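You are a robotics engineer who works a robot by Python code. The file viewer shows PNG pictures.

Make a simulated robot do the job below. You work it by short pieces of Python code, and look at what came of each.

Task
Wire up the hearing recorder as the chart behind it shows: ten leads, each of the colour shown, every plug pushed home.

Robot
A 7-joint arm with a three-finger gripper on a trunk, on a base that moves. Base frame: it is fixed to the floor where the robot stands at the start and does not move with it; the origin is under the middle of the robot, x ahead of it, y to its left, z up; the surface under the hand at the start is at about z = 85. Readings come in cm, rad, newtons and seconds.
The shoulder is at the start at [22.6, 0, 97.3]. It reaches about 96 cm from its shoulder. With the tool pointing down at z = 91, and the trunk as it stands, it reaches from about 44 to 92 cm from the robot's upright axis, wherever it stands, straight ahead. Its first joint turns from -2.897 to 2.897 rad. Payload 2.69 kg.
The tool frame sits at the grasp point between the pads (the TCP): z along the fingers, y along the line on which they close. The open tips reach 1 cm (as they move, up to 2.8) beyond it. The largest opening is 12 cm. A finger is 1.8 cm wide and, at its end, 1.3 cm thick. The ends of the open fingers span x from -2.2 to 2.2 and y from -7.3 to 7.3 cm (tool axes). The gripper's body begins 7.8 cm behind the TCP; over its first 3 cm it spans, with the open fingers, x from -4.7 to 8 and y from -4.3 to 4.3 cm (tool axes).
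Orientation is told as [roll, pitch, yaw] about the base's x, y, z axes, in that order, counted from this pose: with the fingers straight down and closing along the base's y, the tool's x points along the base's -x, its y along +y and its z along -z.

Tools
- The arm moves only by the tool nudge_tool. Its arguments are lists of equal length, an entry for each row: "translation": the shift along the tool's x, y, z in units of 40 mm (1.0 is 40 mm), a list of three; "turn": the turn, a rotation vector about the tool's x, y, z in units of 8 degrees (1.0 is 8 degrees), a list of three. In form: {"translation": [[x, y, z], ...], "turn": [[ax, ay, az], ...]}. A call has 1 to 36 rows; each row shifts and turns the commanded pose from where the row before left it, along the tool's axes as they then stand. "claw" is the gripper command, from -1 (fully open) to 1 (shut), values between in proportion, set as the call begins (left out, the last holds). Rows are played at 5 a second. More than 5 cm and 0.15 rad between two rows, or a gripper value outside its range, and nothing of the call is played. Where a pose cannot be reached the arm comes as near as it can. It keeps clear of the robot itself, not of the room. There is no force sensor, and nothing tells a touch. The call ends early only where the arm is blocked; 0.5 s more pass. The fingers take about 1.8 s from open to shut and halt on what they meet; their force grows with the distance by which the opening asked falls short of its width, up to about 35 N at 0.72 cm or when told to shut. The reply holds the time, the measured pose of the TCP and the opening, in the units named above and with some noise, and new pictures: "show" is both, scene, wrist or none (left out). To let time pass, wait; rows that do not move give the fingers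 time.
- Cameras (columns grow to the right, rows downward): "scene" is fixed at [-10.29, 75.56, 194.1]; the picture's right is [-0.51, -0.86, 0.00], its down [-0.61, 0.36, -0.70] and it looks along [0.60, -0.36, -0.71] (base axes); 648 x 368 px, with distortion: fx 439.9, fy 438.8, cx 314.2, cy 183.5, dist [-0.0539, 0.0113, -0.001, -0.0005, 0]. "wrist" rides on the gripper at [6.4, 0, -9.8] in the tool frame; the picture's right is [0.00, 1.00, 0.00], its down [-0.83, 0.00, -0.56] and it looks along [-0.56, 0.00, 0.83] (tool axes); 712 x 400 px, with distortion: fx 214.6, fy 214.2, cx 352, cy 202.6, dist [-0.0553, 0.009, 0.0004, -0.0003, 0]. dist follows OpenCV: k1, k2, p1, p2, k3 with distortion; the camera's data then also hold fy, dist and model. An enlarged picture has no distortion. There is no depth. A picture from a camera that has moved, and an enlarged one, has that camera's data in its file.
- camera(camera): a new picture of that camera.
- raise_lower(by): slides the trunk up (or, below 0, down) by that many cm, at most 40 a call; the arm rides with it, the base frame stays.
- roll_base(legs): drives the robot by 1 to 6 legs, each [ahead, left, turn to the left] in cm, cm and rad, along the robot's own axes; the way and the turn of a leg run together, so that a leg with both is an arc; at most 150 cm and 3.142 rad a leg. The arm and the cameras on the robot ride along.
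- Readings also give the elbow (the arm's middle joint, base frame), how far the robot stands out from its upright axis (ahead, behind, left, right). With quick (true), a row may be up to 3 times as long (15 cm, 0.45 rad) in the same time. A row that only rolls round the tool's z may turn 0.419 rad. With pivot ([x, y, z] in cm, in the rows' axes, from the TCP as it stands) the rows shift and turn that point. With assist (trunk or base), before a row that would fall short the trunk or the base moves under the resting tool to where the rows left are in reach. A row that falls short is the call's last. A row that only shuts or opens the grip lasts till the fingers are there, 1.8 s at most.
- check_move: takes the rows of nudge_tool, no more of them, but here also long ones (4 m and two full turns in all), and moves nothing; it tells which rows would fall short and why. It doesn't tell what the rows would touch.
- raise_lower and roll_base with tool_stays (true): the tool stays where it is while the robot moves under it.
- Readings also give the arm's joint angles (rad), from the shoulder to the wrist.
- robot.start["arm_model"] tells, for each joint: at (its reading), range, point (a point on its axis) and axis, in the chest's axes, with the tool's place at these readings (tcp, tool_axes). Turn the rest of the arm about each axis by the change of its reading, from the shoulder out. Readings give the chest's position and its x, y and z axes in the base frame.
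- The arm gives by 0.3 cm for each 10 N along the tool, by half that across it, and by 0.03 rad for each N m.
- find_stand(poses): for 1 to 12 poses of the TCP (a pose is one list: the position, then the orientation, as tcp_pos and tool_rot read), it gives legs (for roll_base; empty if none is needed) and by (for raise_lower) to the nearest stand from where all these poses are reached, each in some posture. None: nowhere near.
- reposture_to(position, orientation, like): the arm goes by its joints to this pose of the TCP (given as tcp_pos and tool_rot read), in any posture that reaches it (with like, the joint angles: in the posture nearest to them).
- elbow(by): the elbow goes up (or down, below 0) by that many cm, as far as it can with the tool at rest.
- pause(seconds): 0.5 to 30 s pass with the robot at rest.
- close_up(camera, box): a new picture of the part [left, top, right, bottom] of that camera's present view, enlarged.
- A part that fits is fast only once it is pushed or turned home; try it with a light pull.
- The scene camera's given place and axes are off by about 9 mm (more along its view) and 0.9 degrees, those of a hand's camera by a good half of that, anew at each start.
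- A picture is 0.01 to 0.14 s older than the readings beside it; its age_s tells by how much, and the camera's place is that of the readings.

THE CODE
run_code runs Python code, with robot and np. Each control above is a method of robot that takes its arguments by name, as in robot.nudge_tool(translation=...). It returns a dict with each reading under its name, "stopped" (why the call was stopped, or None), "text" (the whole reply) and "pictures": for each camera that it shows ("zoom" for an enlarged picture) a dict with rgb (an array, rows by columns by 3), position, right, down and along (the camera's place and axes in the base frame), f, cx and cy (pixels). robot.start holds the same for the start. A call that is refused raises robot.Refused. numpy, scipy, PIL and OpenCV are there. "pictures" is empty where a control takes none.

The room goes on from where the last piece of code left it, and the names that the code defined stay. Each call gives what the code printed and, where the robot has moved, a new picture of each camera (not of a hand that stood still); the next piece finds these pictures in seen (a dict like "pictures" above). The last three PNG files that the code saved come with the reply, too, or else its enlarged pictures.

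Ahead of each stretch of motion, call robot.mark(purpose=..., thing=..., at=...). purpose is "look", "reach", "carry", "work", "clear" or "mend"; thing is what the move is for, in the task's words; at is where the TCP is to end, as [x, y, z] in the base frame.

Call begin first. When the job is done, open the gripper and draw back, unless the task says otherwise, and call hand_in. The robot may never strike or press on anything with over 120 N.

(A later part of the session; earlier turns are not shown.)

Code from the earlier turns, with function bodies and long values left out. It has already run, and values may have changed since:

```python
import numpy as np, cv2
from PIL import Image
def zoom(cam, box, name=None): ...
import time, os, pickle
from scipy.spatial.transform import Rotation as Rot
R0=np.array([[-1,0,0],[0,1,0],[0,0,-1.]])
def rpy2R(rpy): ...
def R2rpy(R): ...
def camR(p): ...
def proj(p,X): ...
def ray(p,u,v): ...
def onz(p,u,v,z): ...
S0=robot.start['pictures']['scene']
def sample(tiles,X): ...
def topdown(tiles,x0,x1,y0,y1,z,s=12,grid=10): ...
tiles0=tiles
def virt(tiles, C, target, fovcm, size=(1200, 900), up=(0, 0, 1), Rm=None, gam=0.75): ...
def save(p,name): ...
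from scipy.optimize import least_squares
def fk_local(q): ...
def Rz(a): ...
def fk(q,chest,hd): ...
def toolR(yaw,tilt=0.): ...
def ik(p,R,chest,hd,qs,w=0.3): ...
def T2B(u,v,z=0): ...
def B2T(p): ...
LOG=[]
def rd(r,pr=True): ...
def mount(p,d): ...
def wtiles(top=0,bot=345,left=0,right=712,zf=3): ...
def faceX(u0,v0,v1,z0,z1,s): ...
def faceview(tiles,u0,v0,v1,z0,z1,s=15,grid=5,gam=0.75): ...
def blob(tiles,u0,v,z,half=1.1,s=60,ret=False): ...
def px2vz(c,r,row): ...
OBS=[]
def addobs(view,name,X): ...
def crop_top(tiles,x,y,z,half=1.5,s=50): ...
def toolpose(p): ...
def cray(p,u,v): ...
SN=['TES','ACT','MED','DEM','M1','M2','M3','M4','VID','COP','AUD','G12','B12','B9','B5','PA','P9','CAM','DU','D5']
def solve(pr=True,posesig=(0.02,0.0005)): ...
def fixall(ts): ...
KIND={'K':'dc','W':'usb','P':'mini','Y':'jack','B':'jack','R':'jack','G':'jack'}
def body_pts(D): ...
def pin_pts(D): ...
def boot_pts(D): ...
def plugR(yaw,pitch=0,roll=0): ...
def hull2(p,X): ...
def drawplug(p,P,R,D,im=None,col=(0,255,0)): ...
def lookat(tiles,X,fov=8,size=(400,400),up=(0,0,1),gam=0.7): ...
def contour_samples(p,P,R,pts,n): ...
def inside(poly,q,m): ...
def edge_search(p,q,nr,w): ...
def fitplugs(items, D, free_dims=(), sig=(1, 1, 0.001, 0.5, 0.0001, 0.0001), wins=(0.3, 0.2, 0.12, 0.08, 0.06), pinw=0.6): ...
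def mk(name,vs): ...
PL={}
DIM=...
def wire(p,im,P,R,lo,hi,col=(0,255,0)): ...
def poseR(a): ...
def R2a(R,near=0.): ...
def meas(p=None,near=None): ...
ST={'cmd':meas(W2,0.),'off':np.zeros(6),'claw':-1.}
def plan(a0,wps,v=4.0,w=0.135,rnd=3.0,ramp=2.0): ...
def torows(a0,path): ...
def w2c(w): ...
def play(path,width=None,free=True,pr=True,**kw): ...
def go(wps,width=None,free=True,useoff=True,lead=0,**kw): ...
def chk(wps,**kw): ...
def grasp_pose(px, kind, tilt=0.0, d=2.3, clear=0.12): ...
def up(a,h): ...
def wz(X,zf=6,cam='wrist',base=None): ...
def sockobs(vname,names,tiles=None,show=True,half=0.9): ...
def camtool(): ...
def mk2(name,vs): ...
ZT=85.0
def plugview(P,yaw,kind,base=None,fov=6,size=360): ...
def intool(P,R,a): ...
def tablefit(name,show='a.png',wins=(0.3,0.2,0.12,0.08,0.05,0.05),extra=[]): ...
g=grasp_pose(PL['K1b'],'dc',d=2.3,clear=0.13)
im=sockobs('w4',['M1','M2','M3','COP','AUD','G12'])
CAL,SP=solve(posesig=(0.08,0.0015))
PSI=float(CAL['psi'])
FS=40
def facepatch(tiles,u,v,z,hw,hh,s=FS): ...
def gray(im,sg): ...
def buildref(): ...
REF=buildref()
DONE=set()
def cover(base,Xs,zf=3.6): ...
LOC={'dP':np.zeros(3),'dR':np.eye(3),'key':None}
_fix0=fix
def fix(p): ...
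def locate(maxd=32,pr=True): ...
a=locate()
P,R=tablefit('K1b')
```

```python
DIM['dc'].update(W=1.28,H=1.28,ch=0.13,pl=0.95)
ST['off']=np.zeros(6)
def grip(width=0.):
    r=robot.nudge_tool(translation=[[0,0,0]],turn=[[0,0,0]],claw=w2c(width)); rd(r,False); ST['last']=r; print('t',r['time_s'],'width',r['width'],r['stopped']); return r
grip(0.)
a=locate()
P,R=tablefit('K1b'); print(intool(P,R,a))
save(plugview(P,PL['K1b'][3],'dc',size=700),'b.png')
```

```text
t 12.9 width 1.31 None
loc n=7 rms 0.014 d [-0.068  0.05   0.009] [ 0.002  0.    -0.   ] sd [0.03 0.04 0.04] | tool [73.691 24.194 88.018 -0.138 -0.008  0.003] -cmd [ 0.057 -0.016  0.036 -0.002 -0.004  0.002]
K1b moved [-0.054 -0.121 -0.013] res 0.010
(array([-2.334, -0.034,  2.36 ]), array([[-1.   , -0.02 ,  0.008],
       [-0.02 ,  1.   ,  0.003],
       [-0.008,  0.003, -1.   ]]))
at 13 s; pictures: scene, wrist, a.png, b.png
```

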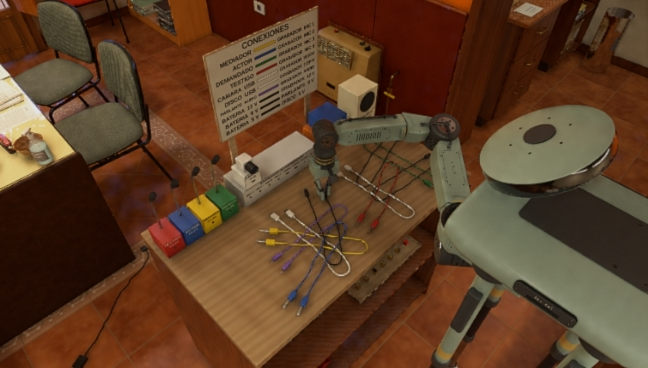

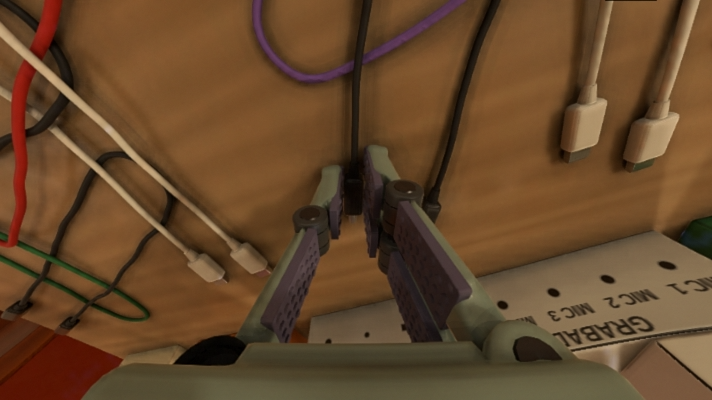

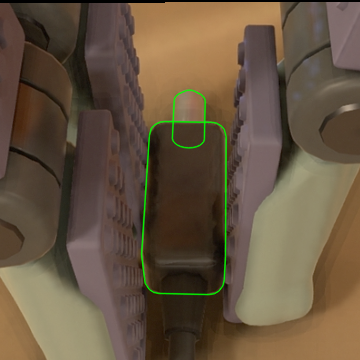

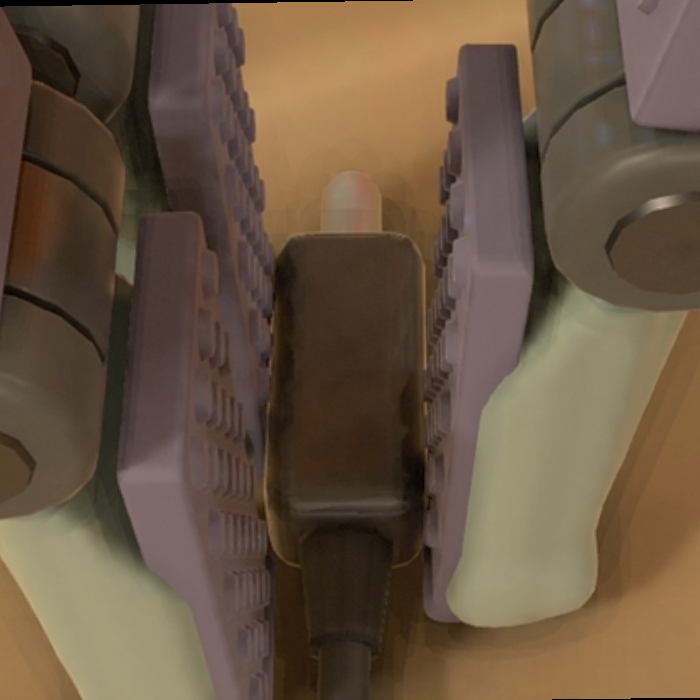

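```python
DIM['dc'].update(W=1.3,H=1.3)
HOLD={}
def sethold(name,P,R,a):
    p,Rr=intool(P,R,a); HOLD.update(name=name,p=p,R=Rr,D=DIM[KIND[name[0]]]); print('hold',p,'ypr',Rot.from_matrix(R0.T@Rr).as_euler('ZYX'))
def sockpose(k,gap,roll=0.,dv=0.,dz=0.,pitch=0.,yaw=0.):
    # tool pose that puts the pin's tip gap cm before the face (negative: inside)
    Rp=plugR(PSI+yaw,pitch,roll); tip=SP[k]+T2B(-gap,dv,dz); P=tip-HOLD['D']['pl']*Rp[:,0]
    Rt=Rp@HOLD['R'].T; return np.r_[P-Rt@HOLD['p'],R2a(Rt,PSI)]
def play(path,width=None,free=True,pr=True,**kw):
    path=np.array(path)
    for i in range(0,len(path),36):
        seg=path[i:i+36]; tr,tu=torows(ST['cmd'],seg); args=dict(translation=tr,turn=tu,**kw)
        if width is not None and i==0: args['claw']=w2c(width)
        r=robot.nudge_tool(**args); rd(r,False); ST['cmd']=seg[-1].copy(); ST['last']=r
        if r['stopped']: print('STOPPED',r['text']); break
    m=meas(); ST['meas']=m; e=m-ST['cmd']
    if pr: print('t %.1f rows %d w %.2f'%(r['time_s'],len(path),r['width']),'err',e.round(3),'q',np.round(r['joint angles'],2),'elb',np.round(r['elbow']))
    extra=[l for l in r['text'].split('\n') if l.split(':')[0] not in r]
    if extra: print(extra)
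    if r['stopped']: raise RuntimeError('stopped')
    return r
sethold('K1b',P,plugR(a[3]-0.008),a)
pre=sockpose('G12',0.45); print(pre,B2T(pre[:3]))
robot.mark(purpose='carry',thing='black lead, plug for GRABADOR 12 V',at=pre[:3].tolist())
c=ST['cmd']; w1=up(c,2.6); w1[:2]+=0.12*(pre[:2]-c[:2])
r=go([w1,up(sockpose('G12',2.2),0.2),pre],v=[2,3,1.3])
a=locate()
def heldview(size=700,fov=5.,a=None):
    a=ST['loc'] if a is None else a; Rt=poseR(a); P=a[:3]+Rt@HOLD['p']; R=Rt@HOLD['R']; D=HOLD['D']
    c=P+(D['pl']*0.5-0.6)*R[:,0]; t=wz(c,5); return lookat([t],c,fov+(1.5 if D['pl']>2 else 0),(size,size),up=R[:,0]+R[:,2]),P,R
v,P,R=heldview(); im=drawplug(v,P,R,HOLD['D']); cv2.drawMarker(im,tuple(np.round(proj(v,SP['G12'])).astype(int).tolist()),(255,0,0),cv2.MARKER_CROSS,12,1)
save(np.hstack([v['rgb'],im]),'a.png')
```

```text
hold [-2.334 -0.034  2.36 ] ypr [-0.008 -0.008 -0.003]
[85.912 18.767 90.482  0.265 -0.008  0.003] [87.861 -3.68  90.482]
t 15.2 rows 9 w 1.31 err [ 0.115 -0.056  0.199 -0.003  0.002 -0.003] q [ 0.79  1.82 -1.42  1.42  1.8  -1.76  0.65] elb [ 62.  -7. 107.]
loc n=24 rms 0.014 d [-0.033  0.108 -0.105] [ 0. -0. -0.] sd [0.02 0.01 0.02] | tool [85.974 18.818 90.58   0.261 -0.005 -0.   ] -cmd [ 0.062  0.051  0.099 -0.004  0.003 -0.003]
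at 15 s; pictures: scene, wrist, a.png
```

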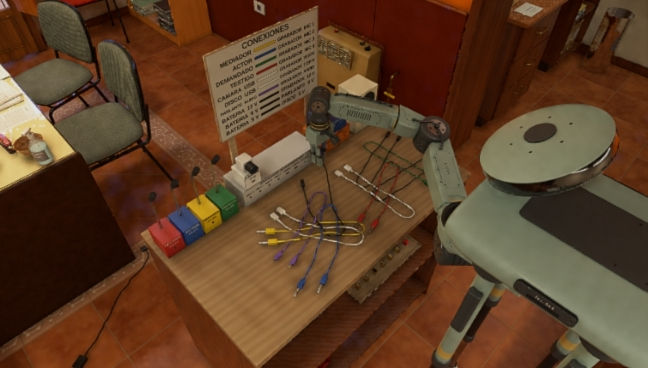

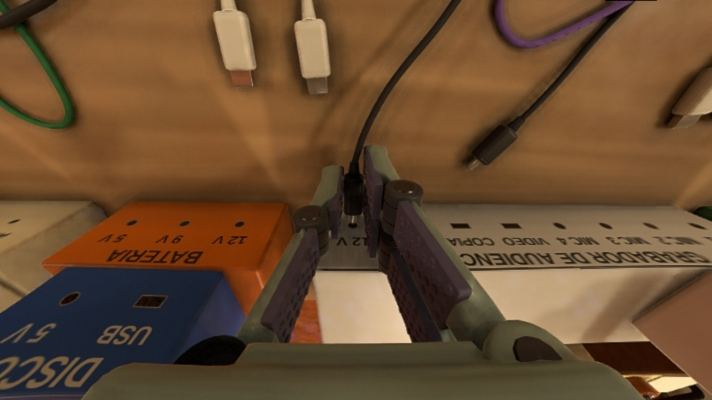

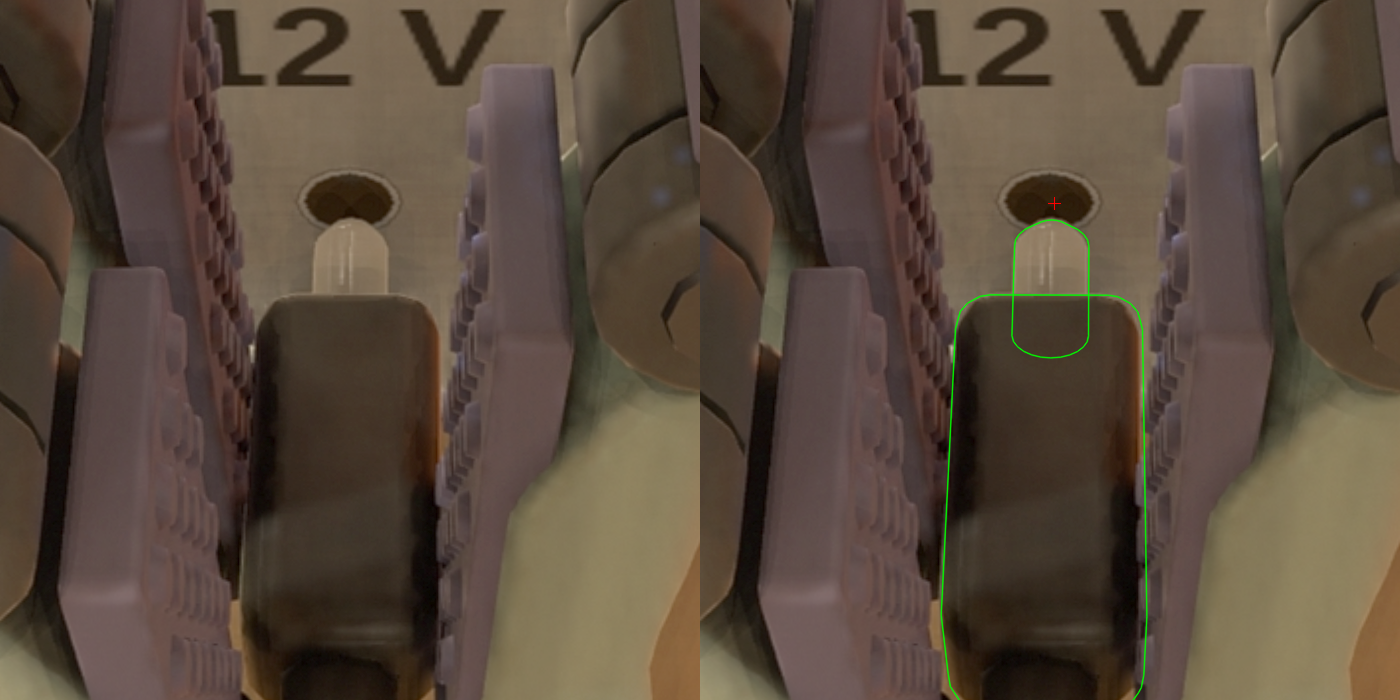

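```python
HOLE={'jack':0.755,'dc':0.66,'mini':0.46}
def holefit(k,a=None):
    # fits the visible upper rim of the socket in the present (located) view; returns dv,dz against SP
    kind=KIND[HOLD['name'][0]]; t=fix(wz(SP[k],6)); u,v,z=B2T(SP[k]); s=120; h=1.0
    g=gray(facepatch([t],u,v,z,h,h,s),2.0); c=np.array([h*s,h*s])
    for it in range(3):
        if kind=='usb':
            xs=np.linspace(-0.5,0.5,15); ys=np.linspace(-0.2,0.05,6)
            q=np.r_[np.c_[xs,np.full(15,-0.285)],np.c_[np.full(6,-0.66),ys],np.c_[np.full(6,0.66),ys]]; nr=np.r_[[[0,-1]]*15,[[-1,0]]*6,[[1,0]]*6].astype(float)
        else:
            an=np.radians(np.linspace(-105,105,31)); nr=np.c_[np.sin(an),-np.cos(an)]; q=nr*HOLE[kind]/2
        w=[0.14,0.06,0.04][it]; ss=np.arange(-w*s,w*s+.1,0.5); uv=(c+q[:,None]*s+ss[None,:,None]*nr[:,None]).astype(np.float32)
        pr=cv2.remap(g,uv[...,0],uv[...,1],cv2.INTER_LINEAR); d=ss[1:-1][(pr[:,2:]-pr[:,:-2]).argmax(1)]
        f=least_squares(lambda x:np.r_[nr@x[:2]+x[2]-d,x[2]*1.0],np.zeros(3),loss='soft_l1'); c=c+f.x[:2]
    return -(c[0]/s-h),-(c[1]/s-h),f.x[2]/s,np.std(f.fun)/s
hf=holefit('G12'); print(hf)
off=ST['loc']-ST['cmd']
tgt=lambda gap:sockpose('G12',gap,dv=hf[0],dz=hf[1])-off
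robot.mark(purpose='work',thing='black plug into GRABADOR 12 V',at=sockpose('G12',-0.95)[:3].tolist())
r=play([tgt(0.3),tgt(0.12),tgt(-0.12),tgt(-0.4)])
a=locate()
def tiperr(k,a):
    Rt=poseR(a); tip=a[:3]+Rt@(HOLD['p']+HOLD['R'][:,0]*HOLD['D']['pl']); return B2T(tip-SP[k])
print('tip',tiperr('G12',a))
v,P,R=heldview(); save(np.hstack([v['rgb'],drawplug(v,P,R,HOLD['D'])]),'a.png')
```

```text
(np.float64(0.04107679952975474), np.float64(0.005856151494476491), np.float64(-0.0008385856581988735), np.float64(0.0035158633724516287))
t 16.4 rows 4 w 1.31 err [-0.183  0.053  0.09   0.001 -0.005 -0.002] q [ 0.77  1.81 -1.42  1.38  1.79 -1.77  0.63] elb [ 62.  -6. 107.]
loc n=21 rms 0.014 d [ 0.022 -0.047  0.015] [ 0.001 -0.002 -0.002] sd [0.02 0.02 0.02] | tool [86.534 18.981 90.507  0.268 -0.014  0.004] -cmd [-0.128  0.01   0.118 -0.001 -0.003 -0.001]
tip [0.192 0.062 0.006]
at 16 s; pictures: scene, wrist, a.png
```

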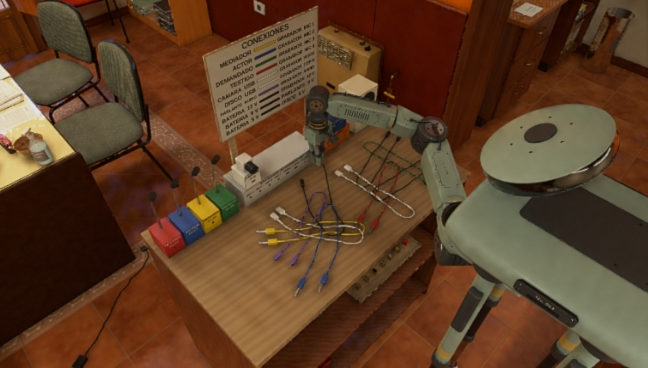

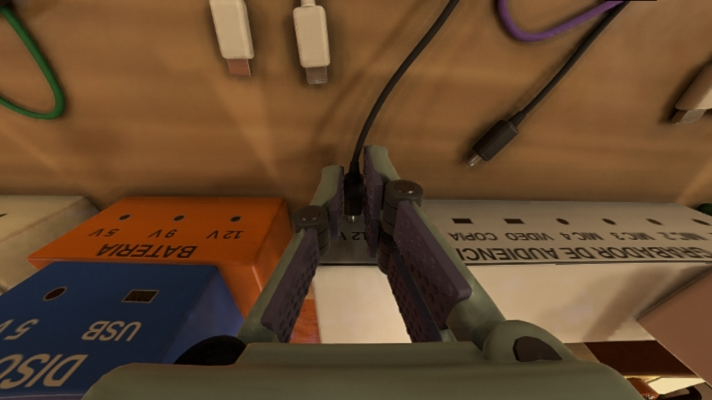

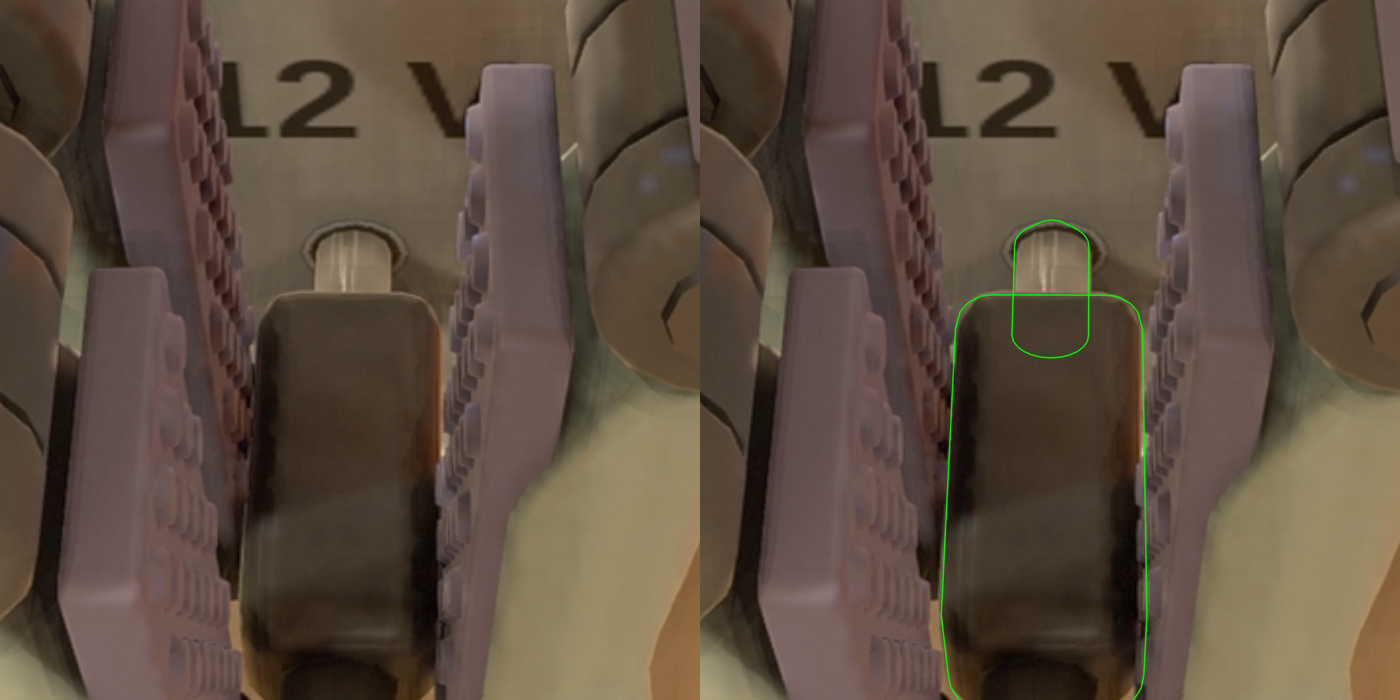

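```python
def shift(du=0,dv=0,dz=0,a=None):
    b=(ST['cmd'] if a is None else a).copy(); b[:3]+=T2B(du,dv,dz); return b
r=play([shift(0.25,-0.03),shift(0.5,-0.03)])
a=locate(); print('tip',tiperr('G12',a),'cmd tip',tiperr('G12',ST['cmd']))
v,P,R=heldview(); save(np.hstack([v['rgb'],drawplug(v,P,R,HOLD['D'])]),'a.png')
```

```text
t 17.2 rows 2 w 1.31 err [-0.238 -0.097  0.071  0.004 -0.01  -0.   ] q [ 0.76  1.81 -1.43  1.35  1.79 -1.77  0.62] elb [ 63.  -6. 107.]
loc n=21 rms 0.013 d [-0.095  0.117  0.054] [ 0.    -0.002 -0.003] sd [0.02 0.02 0.02] | tool [86.815 19.047 90.525  0.27  -0.019  0.005] -cmd [-0.338 -0.022  0.135  0.002 -0.008 -0.001]
tip [0.468 0.064 0.007] cmd tip [ 0.821 -0.004 -0.101]
at 17 s; pictures: scene, wrist, a.png
```

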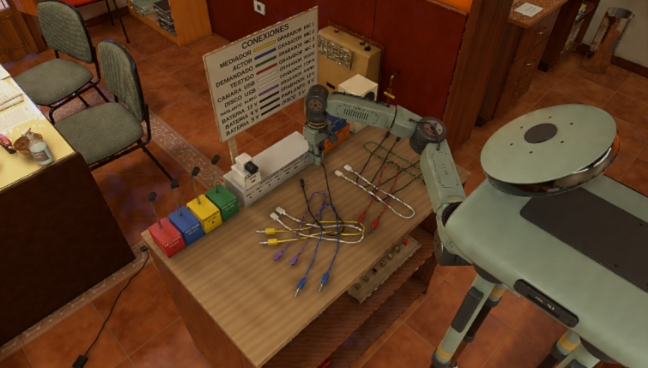

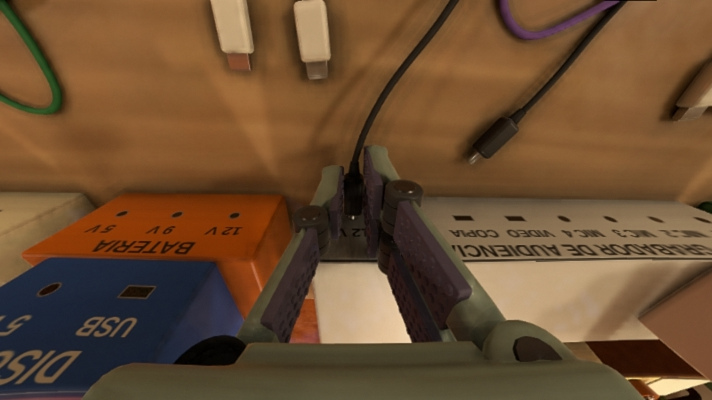

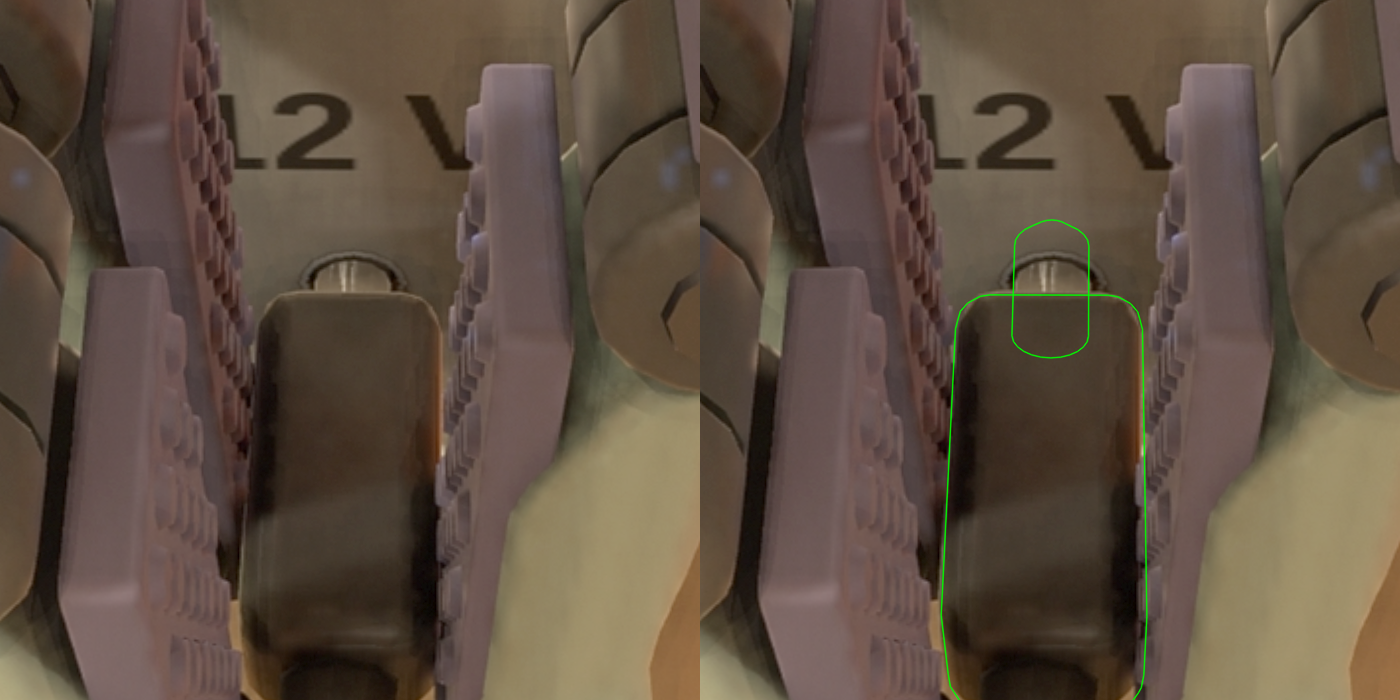

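```python
r=play([shift(0.3,-0.01),shift(0.6,-0.01)])
a=locate(); print('tip',tiperr('G12',a),'cmd tip',tiperr('G12',ST['cmd']))
v,P,R=heldview(); save(np.hstack([v['rgb'],drawplug(v,P,R,HOLD['D'])]),'a.png')
```

```text
t 17.7 rows 2 w 1.31 err [-0.418 -0.196  0.082  0.004 -0.013 -0.001] q [ 0.75  1.81 -1.43  1.33  1.79 -1.78  0.6 ] elb [ 62.  -6. 106.]
loc n=21 rms 0.013 d [-0.071  0.165  0.049] [ 0.001 -0.002 -0.002] sd [0.02 0.02 0.02] | tool [87.233 19.153 90.535  0.271 -0.021  0.004] -cmd [-0.503 -0.059  0.145  0.002 -0.011 -0.001]
tip [0.894 0.06  0.009] cmd tip [ 1.421 -0.014 -0.101]
at 18 s; pictures: scene, wrist, a.png
```

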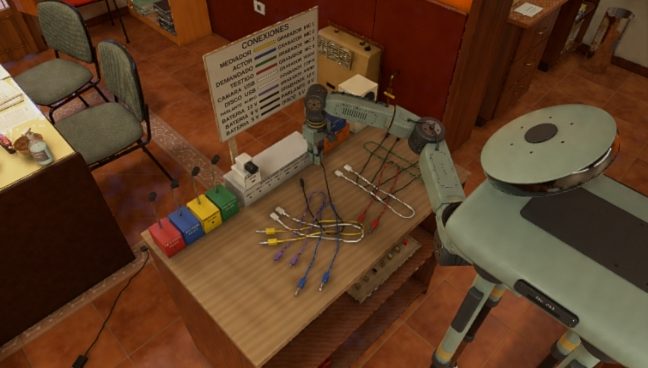

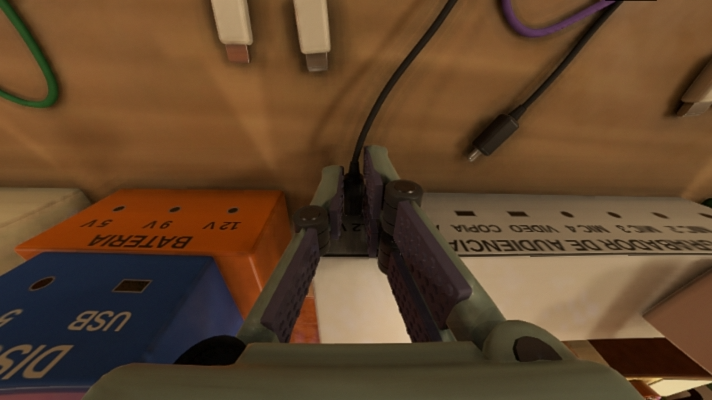

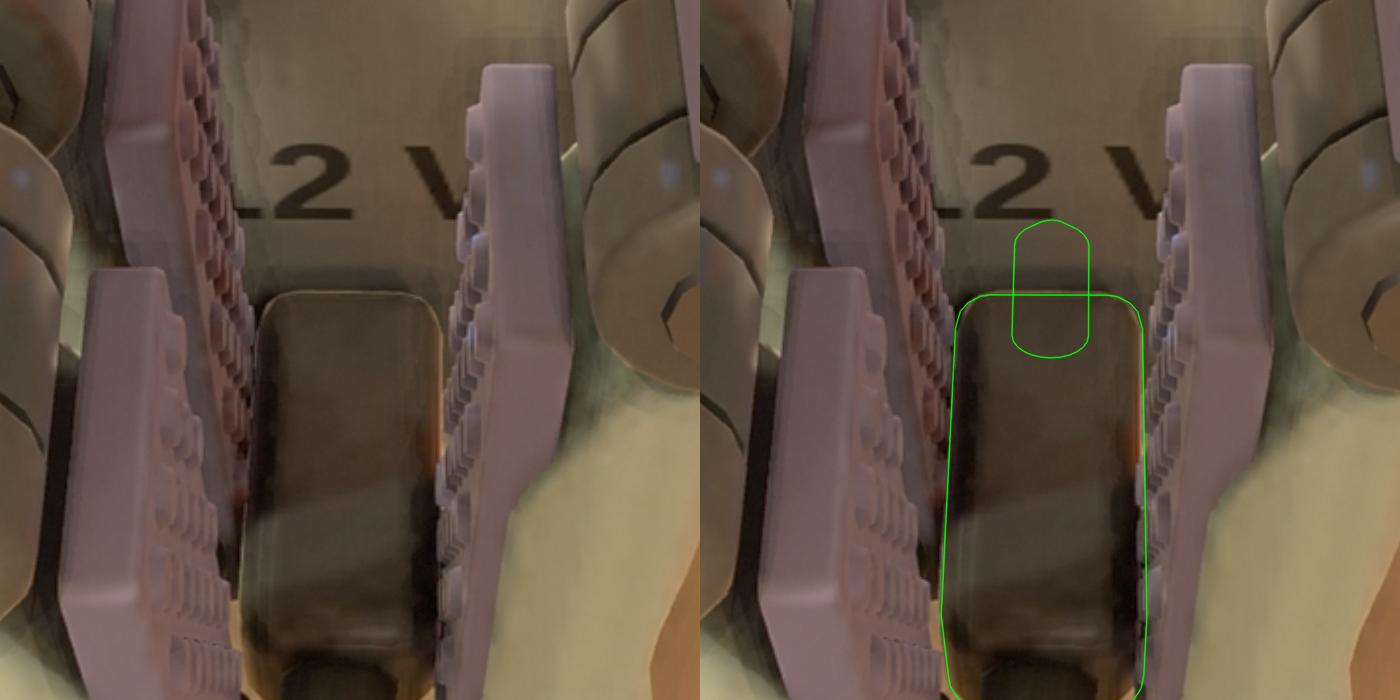

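```python
r=play([shift(0.25,0),shift(0.25,0)])
a=locate(); print('tip',tiperr('G12',a),'cmd tip',tiperr('G12',ST['cmd']))
v,P,R=heldview(size=500); save(np.hstack([v['rgb'],drawplug(v,P,R,HOLD['D'])]),'a.png')
```

```text
t 18.3 rows 2 w 1.31 err [-0.578 -0.178  0.084  0.007 -0.021 -0.001] q [ 0.74  1.81 -1.43  1.32  1.79 -1.79  0.6 ] elb [ 63.  -6. 106.]
loc n=21 rms 0.013 d [-0.135  0.115  0.074] [-0.001 -0.002 -0.002] sd [0.02 0.02 0.01] | tool [87.26  19.157 90.556  0.273 -0.03   0.003] -cmd [-0.717 -0.119  0.167  0.005 -0.019 -0.003]
tip [0.9   0.061 0.003] cmd tip [ 1.671 -0.014 -0.101]
at 18 s; pictures: scene, wrist, a.png
```

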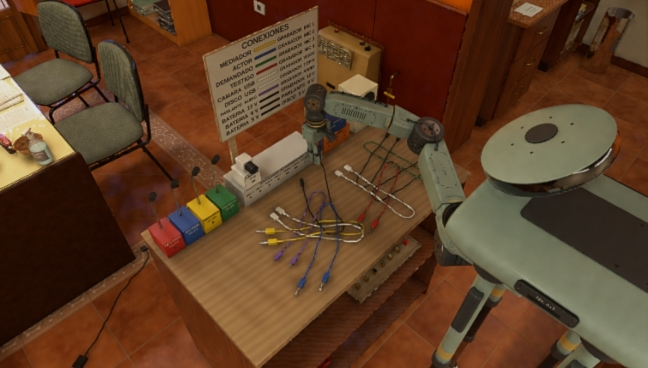

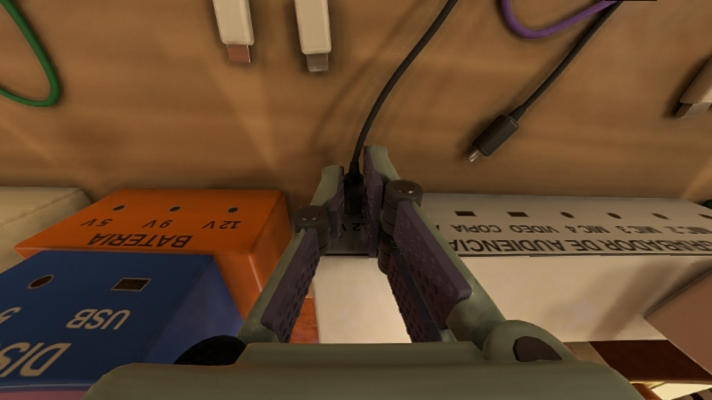

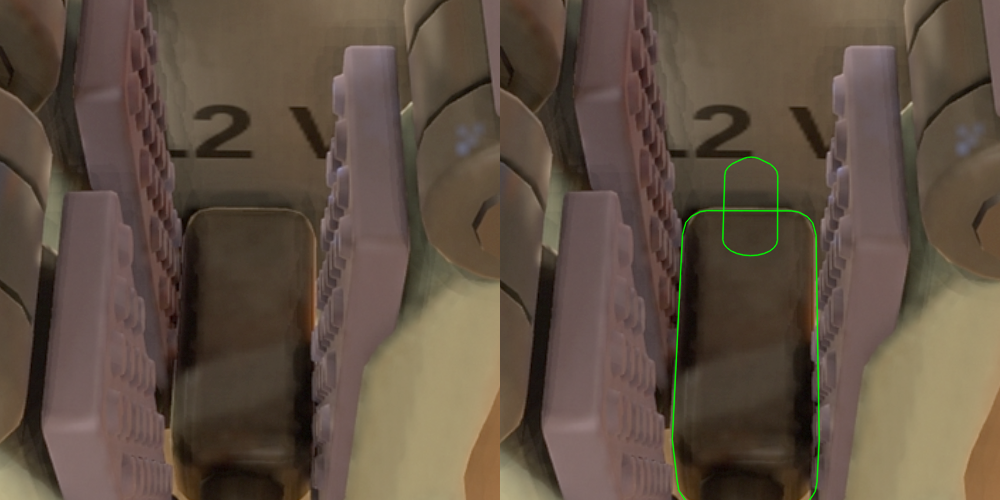

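```python
r=play([shift(-0.5,0),shift(-0.92,0)])
a=locate(); print('tip',tiperr('G12',a),'cmd tip',tiperr('G12',ST['cmd']))
def tmap(tiles,u0=46,u1=94,v0=-42,v1=58,z=85.6,s=14,grid=5):
    us=np.arange(u1,u0,-1/s); vs=np.arange(v1,v0,-1/s)
    X=np.stack(np.broadcast_arrays(us[:,None],vs[None,:],z),-1)@Rz(PSI).T
    im=(255*(sample(fixall(tiles),X)/255.)**0.72).astype(np.uint8)
    for u in np.arange(np.ceil(u0/grid)*grid,u1,grid):
        r=int(round((u1-u)*s)); cv2.putText(im,'%d'%u,(2,r+4),0,0.45,(0,255,255),1)
        for v in np.arange(np.ceil(v0/grid)*grid,v1,grid): cv2.drawMarker(im,(int(round((v1-v)*s)),r),(0,255,255),cv2.MARKER_CROSS,5,1)
    for v in np.arange(np.ceil(v0/grid)*grid,v1,grid): cv2.putText(im,'%d'%v,(int((v1-v)*s)-8,14),0,0.45,(0,255,255),1)
    return im
def stiles(u0=46,u1=94,v0=-42,v1=58,zf=4):
    p=fix(S0); G=np.array([T2B(u,v,85.5) for u in np.linspace(u0,u1,14) for v in np.linspace(v0,v1,26)]); uv=proj(p,G)
    w=int(648/zf); h=int(368/zf); out=[]; lo=uv.min(0)-4; hi=uv.max(0)+4
    for t in np.arange(lo[1],hi[1],h-8):
        row=uv[(uv[:,1]>t-6)&(uv[:,1]<t+h)]
        if not len(row): continue
        for l in np.arange(row[:,0].min()-8,row[:,0].max()+4,w-10):
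            l=int(np.clip(l,0,648-w)); tt=int(np.clip(t,0,368-h)); out.append(zoom('scene',[l,tt,l+w,tt+h]))
    return out
ts=stiles(); print(len(ts)); save(tmap(ts),'a.png')
save(tmap(wtiles(0,230,zf=2),68,94,-26,28,s=20),'b.png')
```

```text
t 19.0 rows 2 w 1.31 err [ 0.137  0.007  0.003  0.003 -0.    -0.002] q [ 0.76  1.82 -1.44  1.35  1.8  -1.76  0.61] elb [ 62.  -6. 107.]
loc n=21 rms 0.013 d [-0.023  0.12   0.093] [ 0.001 -0.002 -0.003] sd [0.02 0.02 0.02] | tool [87.196 19.148 90.497  0.269 -0.009  0.004] -cmd [ 0.108  0.106  0.108  0.001  0.002 -0.002]
tip [0.887 0.058 0.013] cmd tip [ 0.751 -0.014 -0.101]
8
at 19 s; pictures: scene, wrist, a.png, b.png
```

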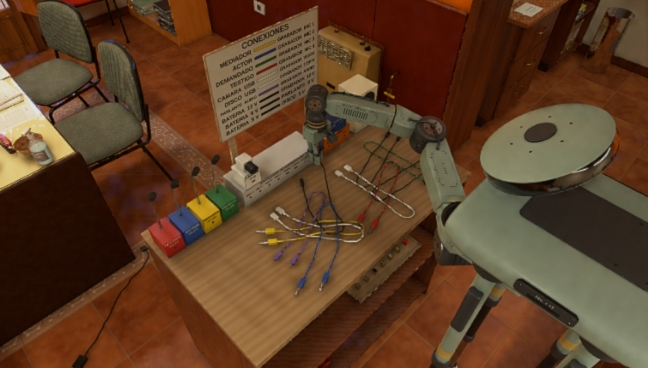

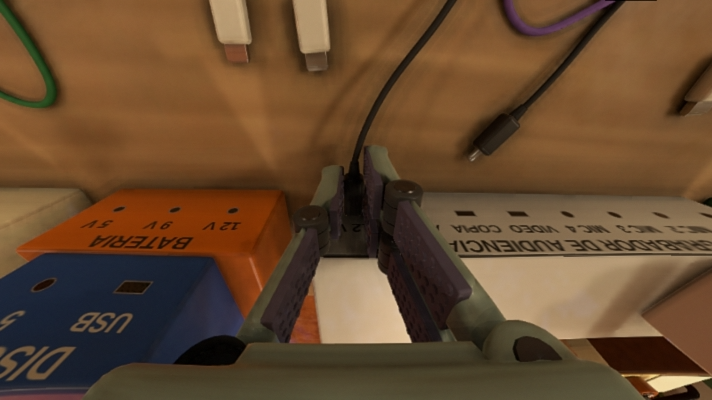

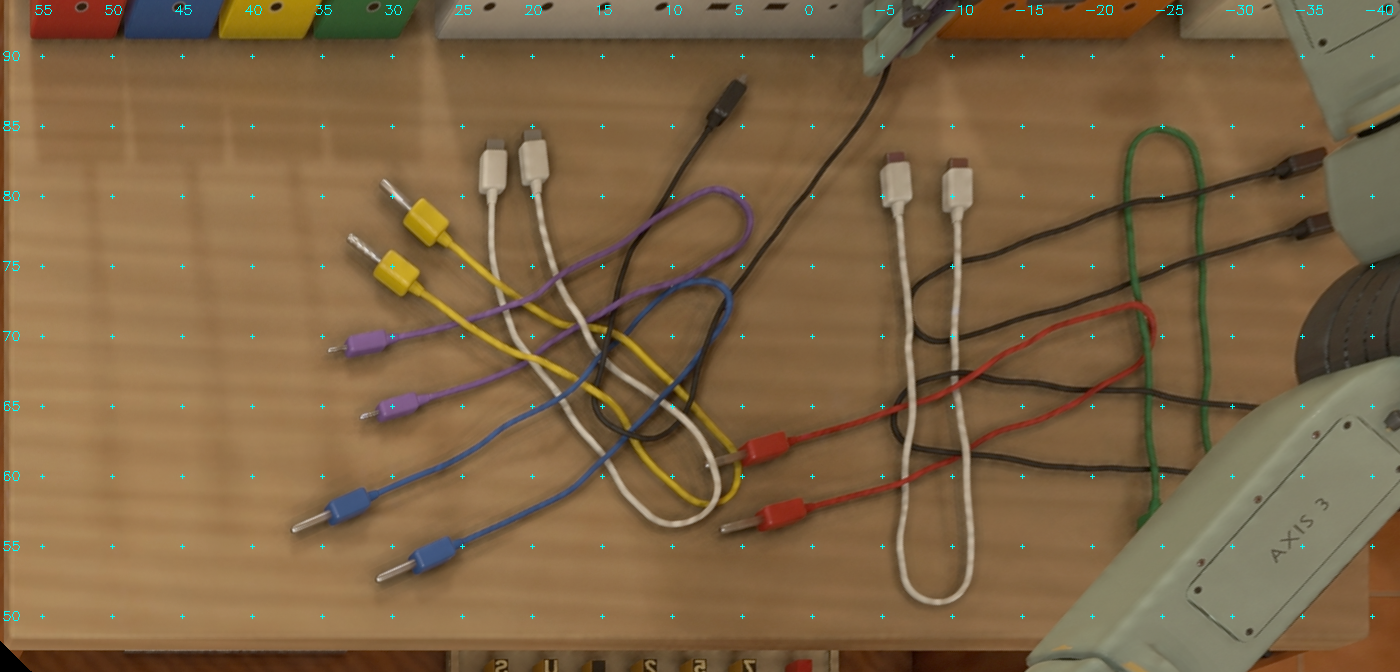

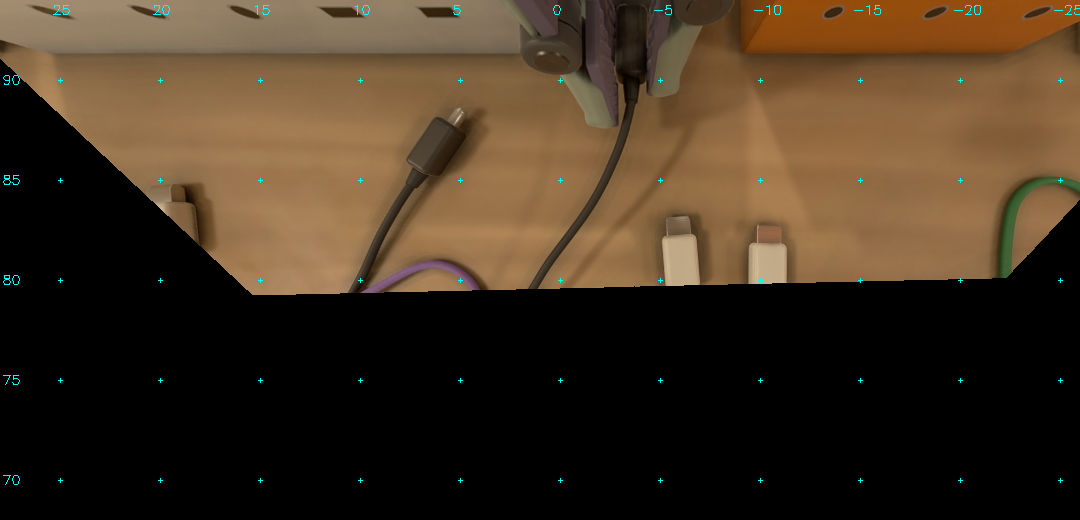

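```python
DONE.add('G12')
def setpl(name,u,v,ang): p=T2B(u,v); PL[name]=np.array([p[0],p[1],0,PSI+np.radians(ang),0,0])
def plT(name): x=PL[name]; p=B2T([x[0],x[1],0]); return np.array([p[0],p[1],np.degrees(x[3]-PSI)])
DIM['usb'].update(L=2.8,W=1.72,H=1.0,r=0.28,pl=0.85)
setpl('W2a',82.1,-6.0,4); setpl('W2b',81.7,-10.35,-1); setpl('K1a',87.6,5.6,-35)
ims=[]
for n in ('W2a','W2b','K1a'):
    tablefit(n,show='t.png'); ims.append(np.array(Image.open('t.png'))); print(plT(n))
os.remove('t.png'); save(np.hstack(ims),'a.png')
OFF0=np.array([0.05,0.02,0.06,0,0,0]); ST['off']=OFF0
def back(a,d): b=np.array(a,float); b[:3]-=d*plugR(a[3])[:,0]; return b
g=grasp_pose(PL['W2a'],'usb',tilt=0.04,d=2.35,clear=0.12); print(g)
```

```text
W2a moved [0.214 0.148 0.009] res 0.008
[82.345 -5.911  4.54 ]
W2b moved [0.237 0.024 0.018] res 0.003
[ 81.935 -10.387   0.005]
K1a moved [ 0.219 -0.176 -0.004] res 0.010
[ 87.767   5.374 -35.241]
[78.82  14.395 88.006  0.336  0.04   0.   ]
at 19 s; pictures: a.png
```

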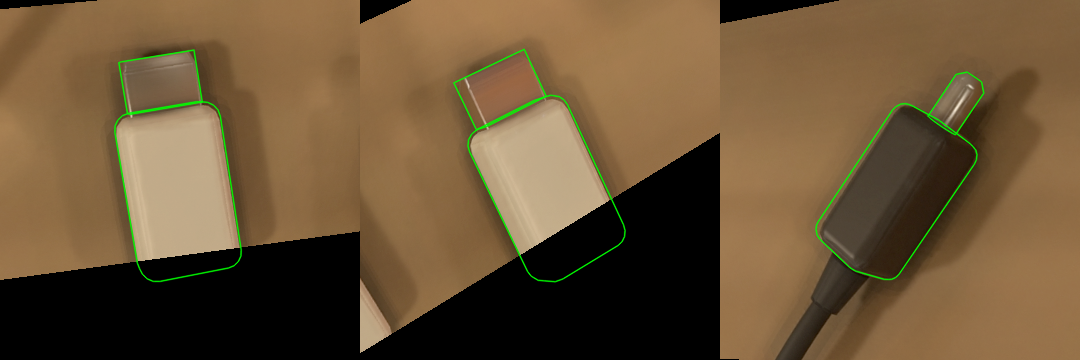

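```python
def leave(width=3.2,rise=2.6):
    c=ST['cmd']+ST['off']; return [back(up(c,rise),0.5)]
def reach(name,g,via=(),width=3.2,rise=2.6,hover=3.2,label='',lead=2,v=3.5):
    c=ST['cmd']+ST['off']
    robot.mark(purpose='reach',thing=label,at=g[:3].tolist())
    wps=leave(width,rise)+list(via)+[up(g,hover),g]
    r=go(wps,width=width,lead=lead,v=[1.8]+[v]*(len(via)+1)+[1.3],ramp=1.6)
    return atplug(name)
def atplug(name,**kw):
    a=locate(); P,R=tablefit(name,**kw); p,Rr=intool(P,R,a); ST['pl']=(P,R)
    print('plug in tool',p,'yaw',Rot.from_matrix(R0.T@Rr).as_euler('ZYX')[0].round(3),'front ahead of finger',(-p[0]-2.2).round(2)); return a
a=reach('W2a',g,label='white lead, plug for GRABADOR COPIA',hover=4.5)
```

```text
t 22.3 rows 12 w 3.19 err [-0.023 -0.154 -0.136  0.001 -0.002  0.002] q [ 1.06  1.78 -1.37  1.81  1.79 -1.68  0.71] elb [ 57. -15. 106.]
loc n=9 rms 0.014 d [0.02  0.164 0.141] [ 0.001 -0.    -0.001] sd [0.02 0.02 0.04] | tool [78.727 14.385 87.952  0.336  0.038  0.002] -cmd [-0.043  0.009  0.006  0.    -0.002  0.002]
W2a moved [-0.12  -0.064  0.001] res 0.012
plug in tool [-2.324 -0.048  2.542] yaw 0.001 front ahead of finger 0.12
at 22 s; pictures: scene, wrist, a.png
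```

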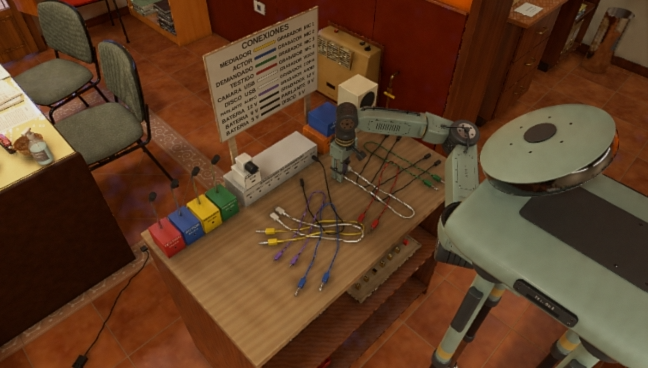

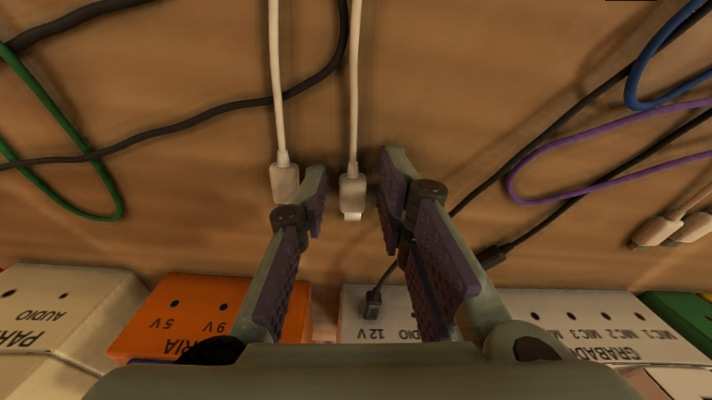

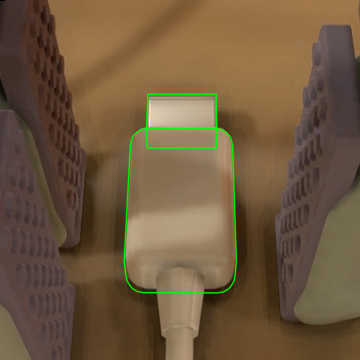

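```python
def seatview(k,kind,cam='scene',size=330,roll=0.):
    D=DIM[kind]; t=wz(SP[k]+T2B(-1.5,0,0),6,cam=cam); v=lookat([t],SP[k]+T2B(-1.3,0,0),7,(size,size))
    return np.hstack([v['rgb'],drawplug(v,SP[k],plugR(PSI,0,roll),dict(D,pl=0.15,ch=0.01))])
save(np.hstack([seatview('G12','dc'),seatview('G12','dc','wrist')]),'b.png')
def closeon(name):
    grip(0.); a=locate(); P,R=tablefit(name,wins=(0.15,0.1,0.06,0.05,0.04)); sethold(name,P,R,a); return a
a=closeon('W2a')
```

```text
t 23.3 width 1.7 None
loc n=9 rms 0.014 d [0.017 0.165 0.141] [ 0.    -0.    -0.001] sd [0.02 0.02 0.04] | tool [78.736 14.393 87.953  0.336  0.038  0.002] -cmd [-0.034  0.018  0.007  0.    -0.002  0.002]
W2a moved [ 0.045  0.064 -0.003] res 0.018
hold [-2.376 -0.008  2.546] ypr [-0.002  0.038 -0.002]
at 23 s; pictures: scene, wrist, b.png, a.png
```

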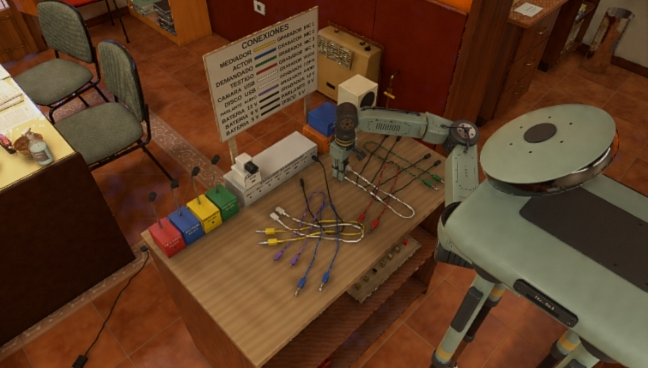

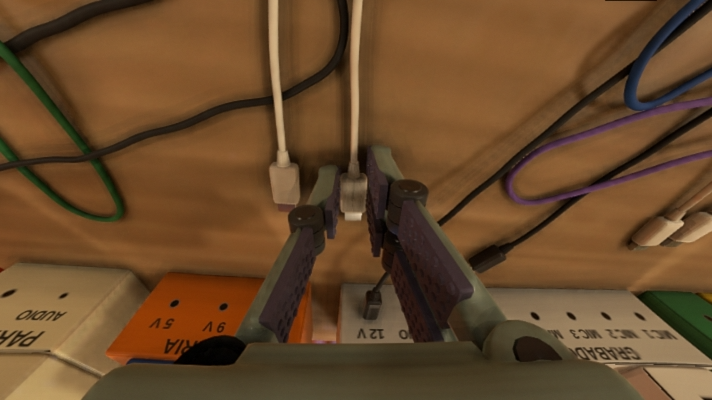

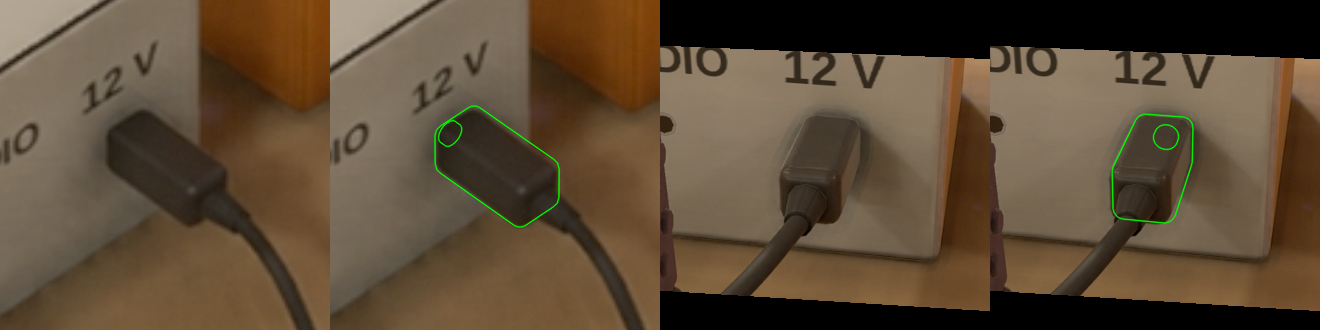

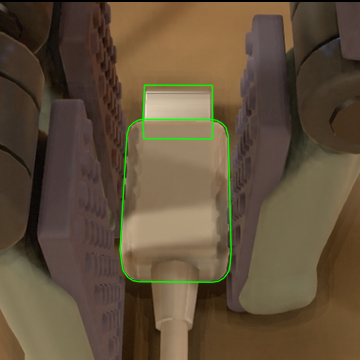

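```python
DIM['usb'].update(W=1.7); HOLD['p'][:2]=[-2.34,-0.02]
def drawall(v,P,R,k=None):
    im=drawplug(v,P,R,HOLD['D'])
    if k: cv2.drawMarker(im,tuple(np.round(proj(v,SP[k])).astype(int).tolist()),(255,0,0),cv2.MARKER_CROSS,12,1)
    return im
def atsock(k,size=600):
    a=locate(); v,P,R=heldview(size=size); hf=holefit(k); ST['hf']=hf
    print('hole',np.round(hf,3),'tip',tiperr(k,a)); save(np.hstack([v['rgb'],drawall(v,P,R,k)]),'a.png'); ST['v']=v; return a
def carry(k,via,label,roll=0.,v=3.0,gap=0.55,app=2.0,appz=0.6):
    pre=sockpose(k,gap,roll); robot.mark(purpose='carry',thing=label,at=pre[:3].tolist())
    r=go(list(via)+[up(sockpose(k,gap+app,roll),appz),pre],v=[2.2]+[v]*len(via)+[1.3],ramp=1.8)
    return atsock(k)
c=ST['cmd']+ST['off']; e=sockpose('COP',2.5)
w1=up(c,4.8); w2=up(e,2.3); w2[:2]=0.85*e[:2]+0.15*c[:2]
a=carry('COP',[w1,w2],'white lead, plug for GRABADOR COPIA')
```

```text
t 25.8 rows 10 w 1.70 err [ 0.06  -0.039  0.092  0.003 -0.002  0.002] q [ 0.69  1.85 -1.44  1.47  1.81 -1.7   0.81] elb [ 63.  -3. 108.]
loc n=17 rms 0.014 d [-0.135  0.109 -0.058] [ 0.001 -0.002 -0.002] sd [0.02 0.02 0.03] | tool [83.635 26.474 90.534  0.26   0.038  0.004] -cmd [-0.08   0.028  0.036  0.001  0.     0.002]
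hole [0.024 0.01  0.002 0.004] tip [-0.674  0.049 -0.024]
at 26 s; pictures: scene, wrist, a.png
```

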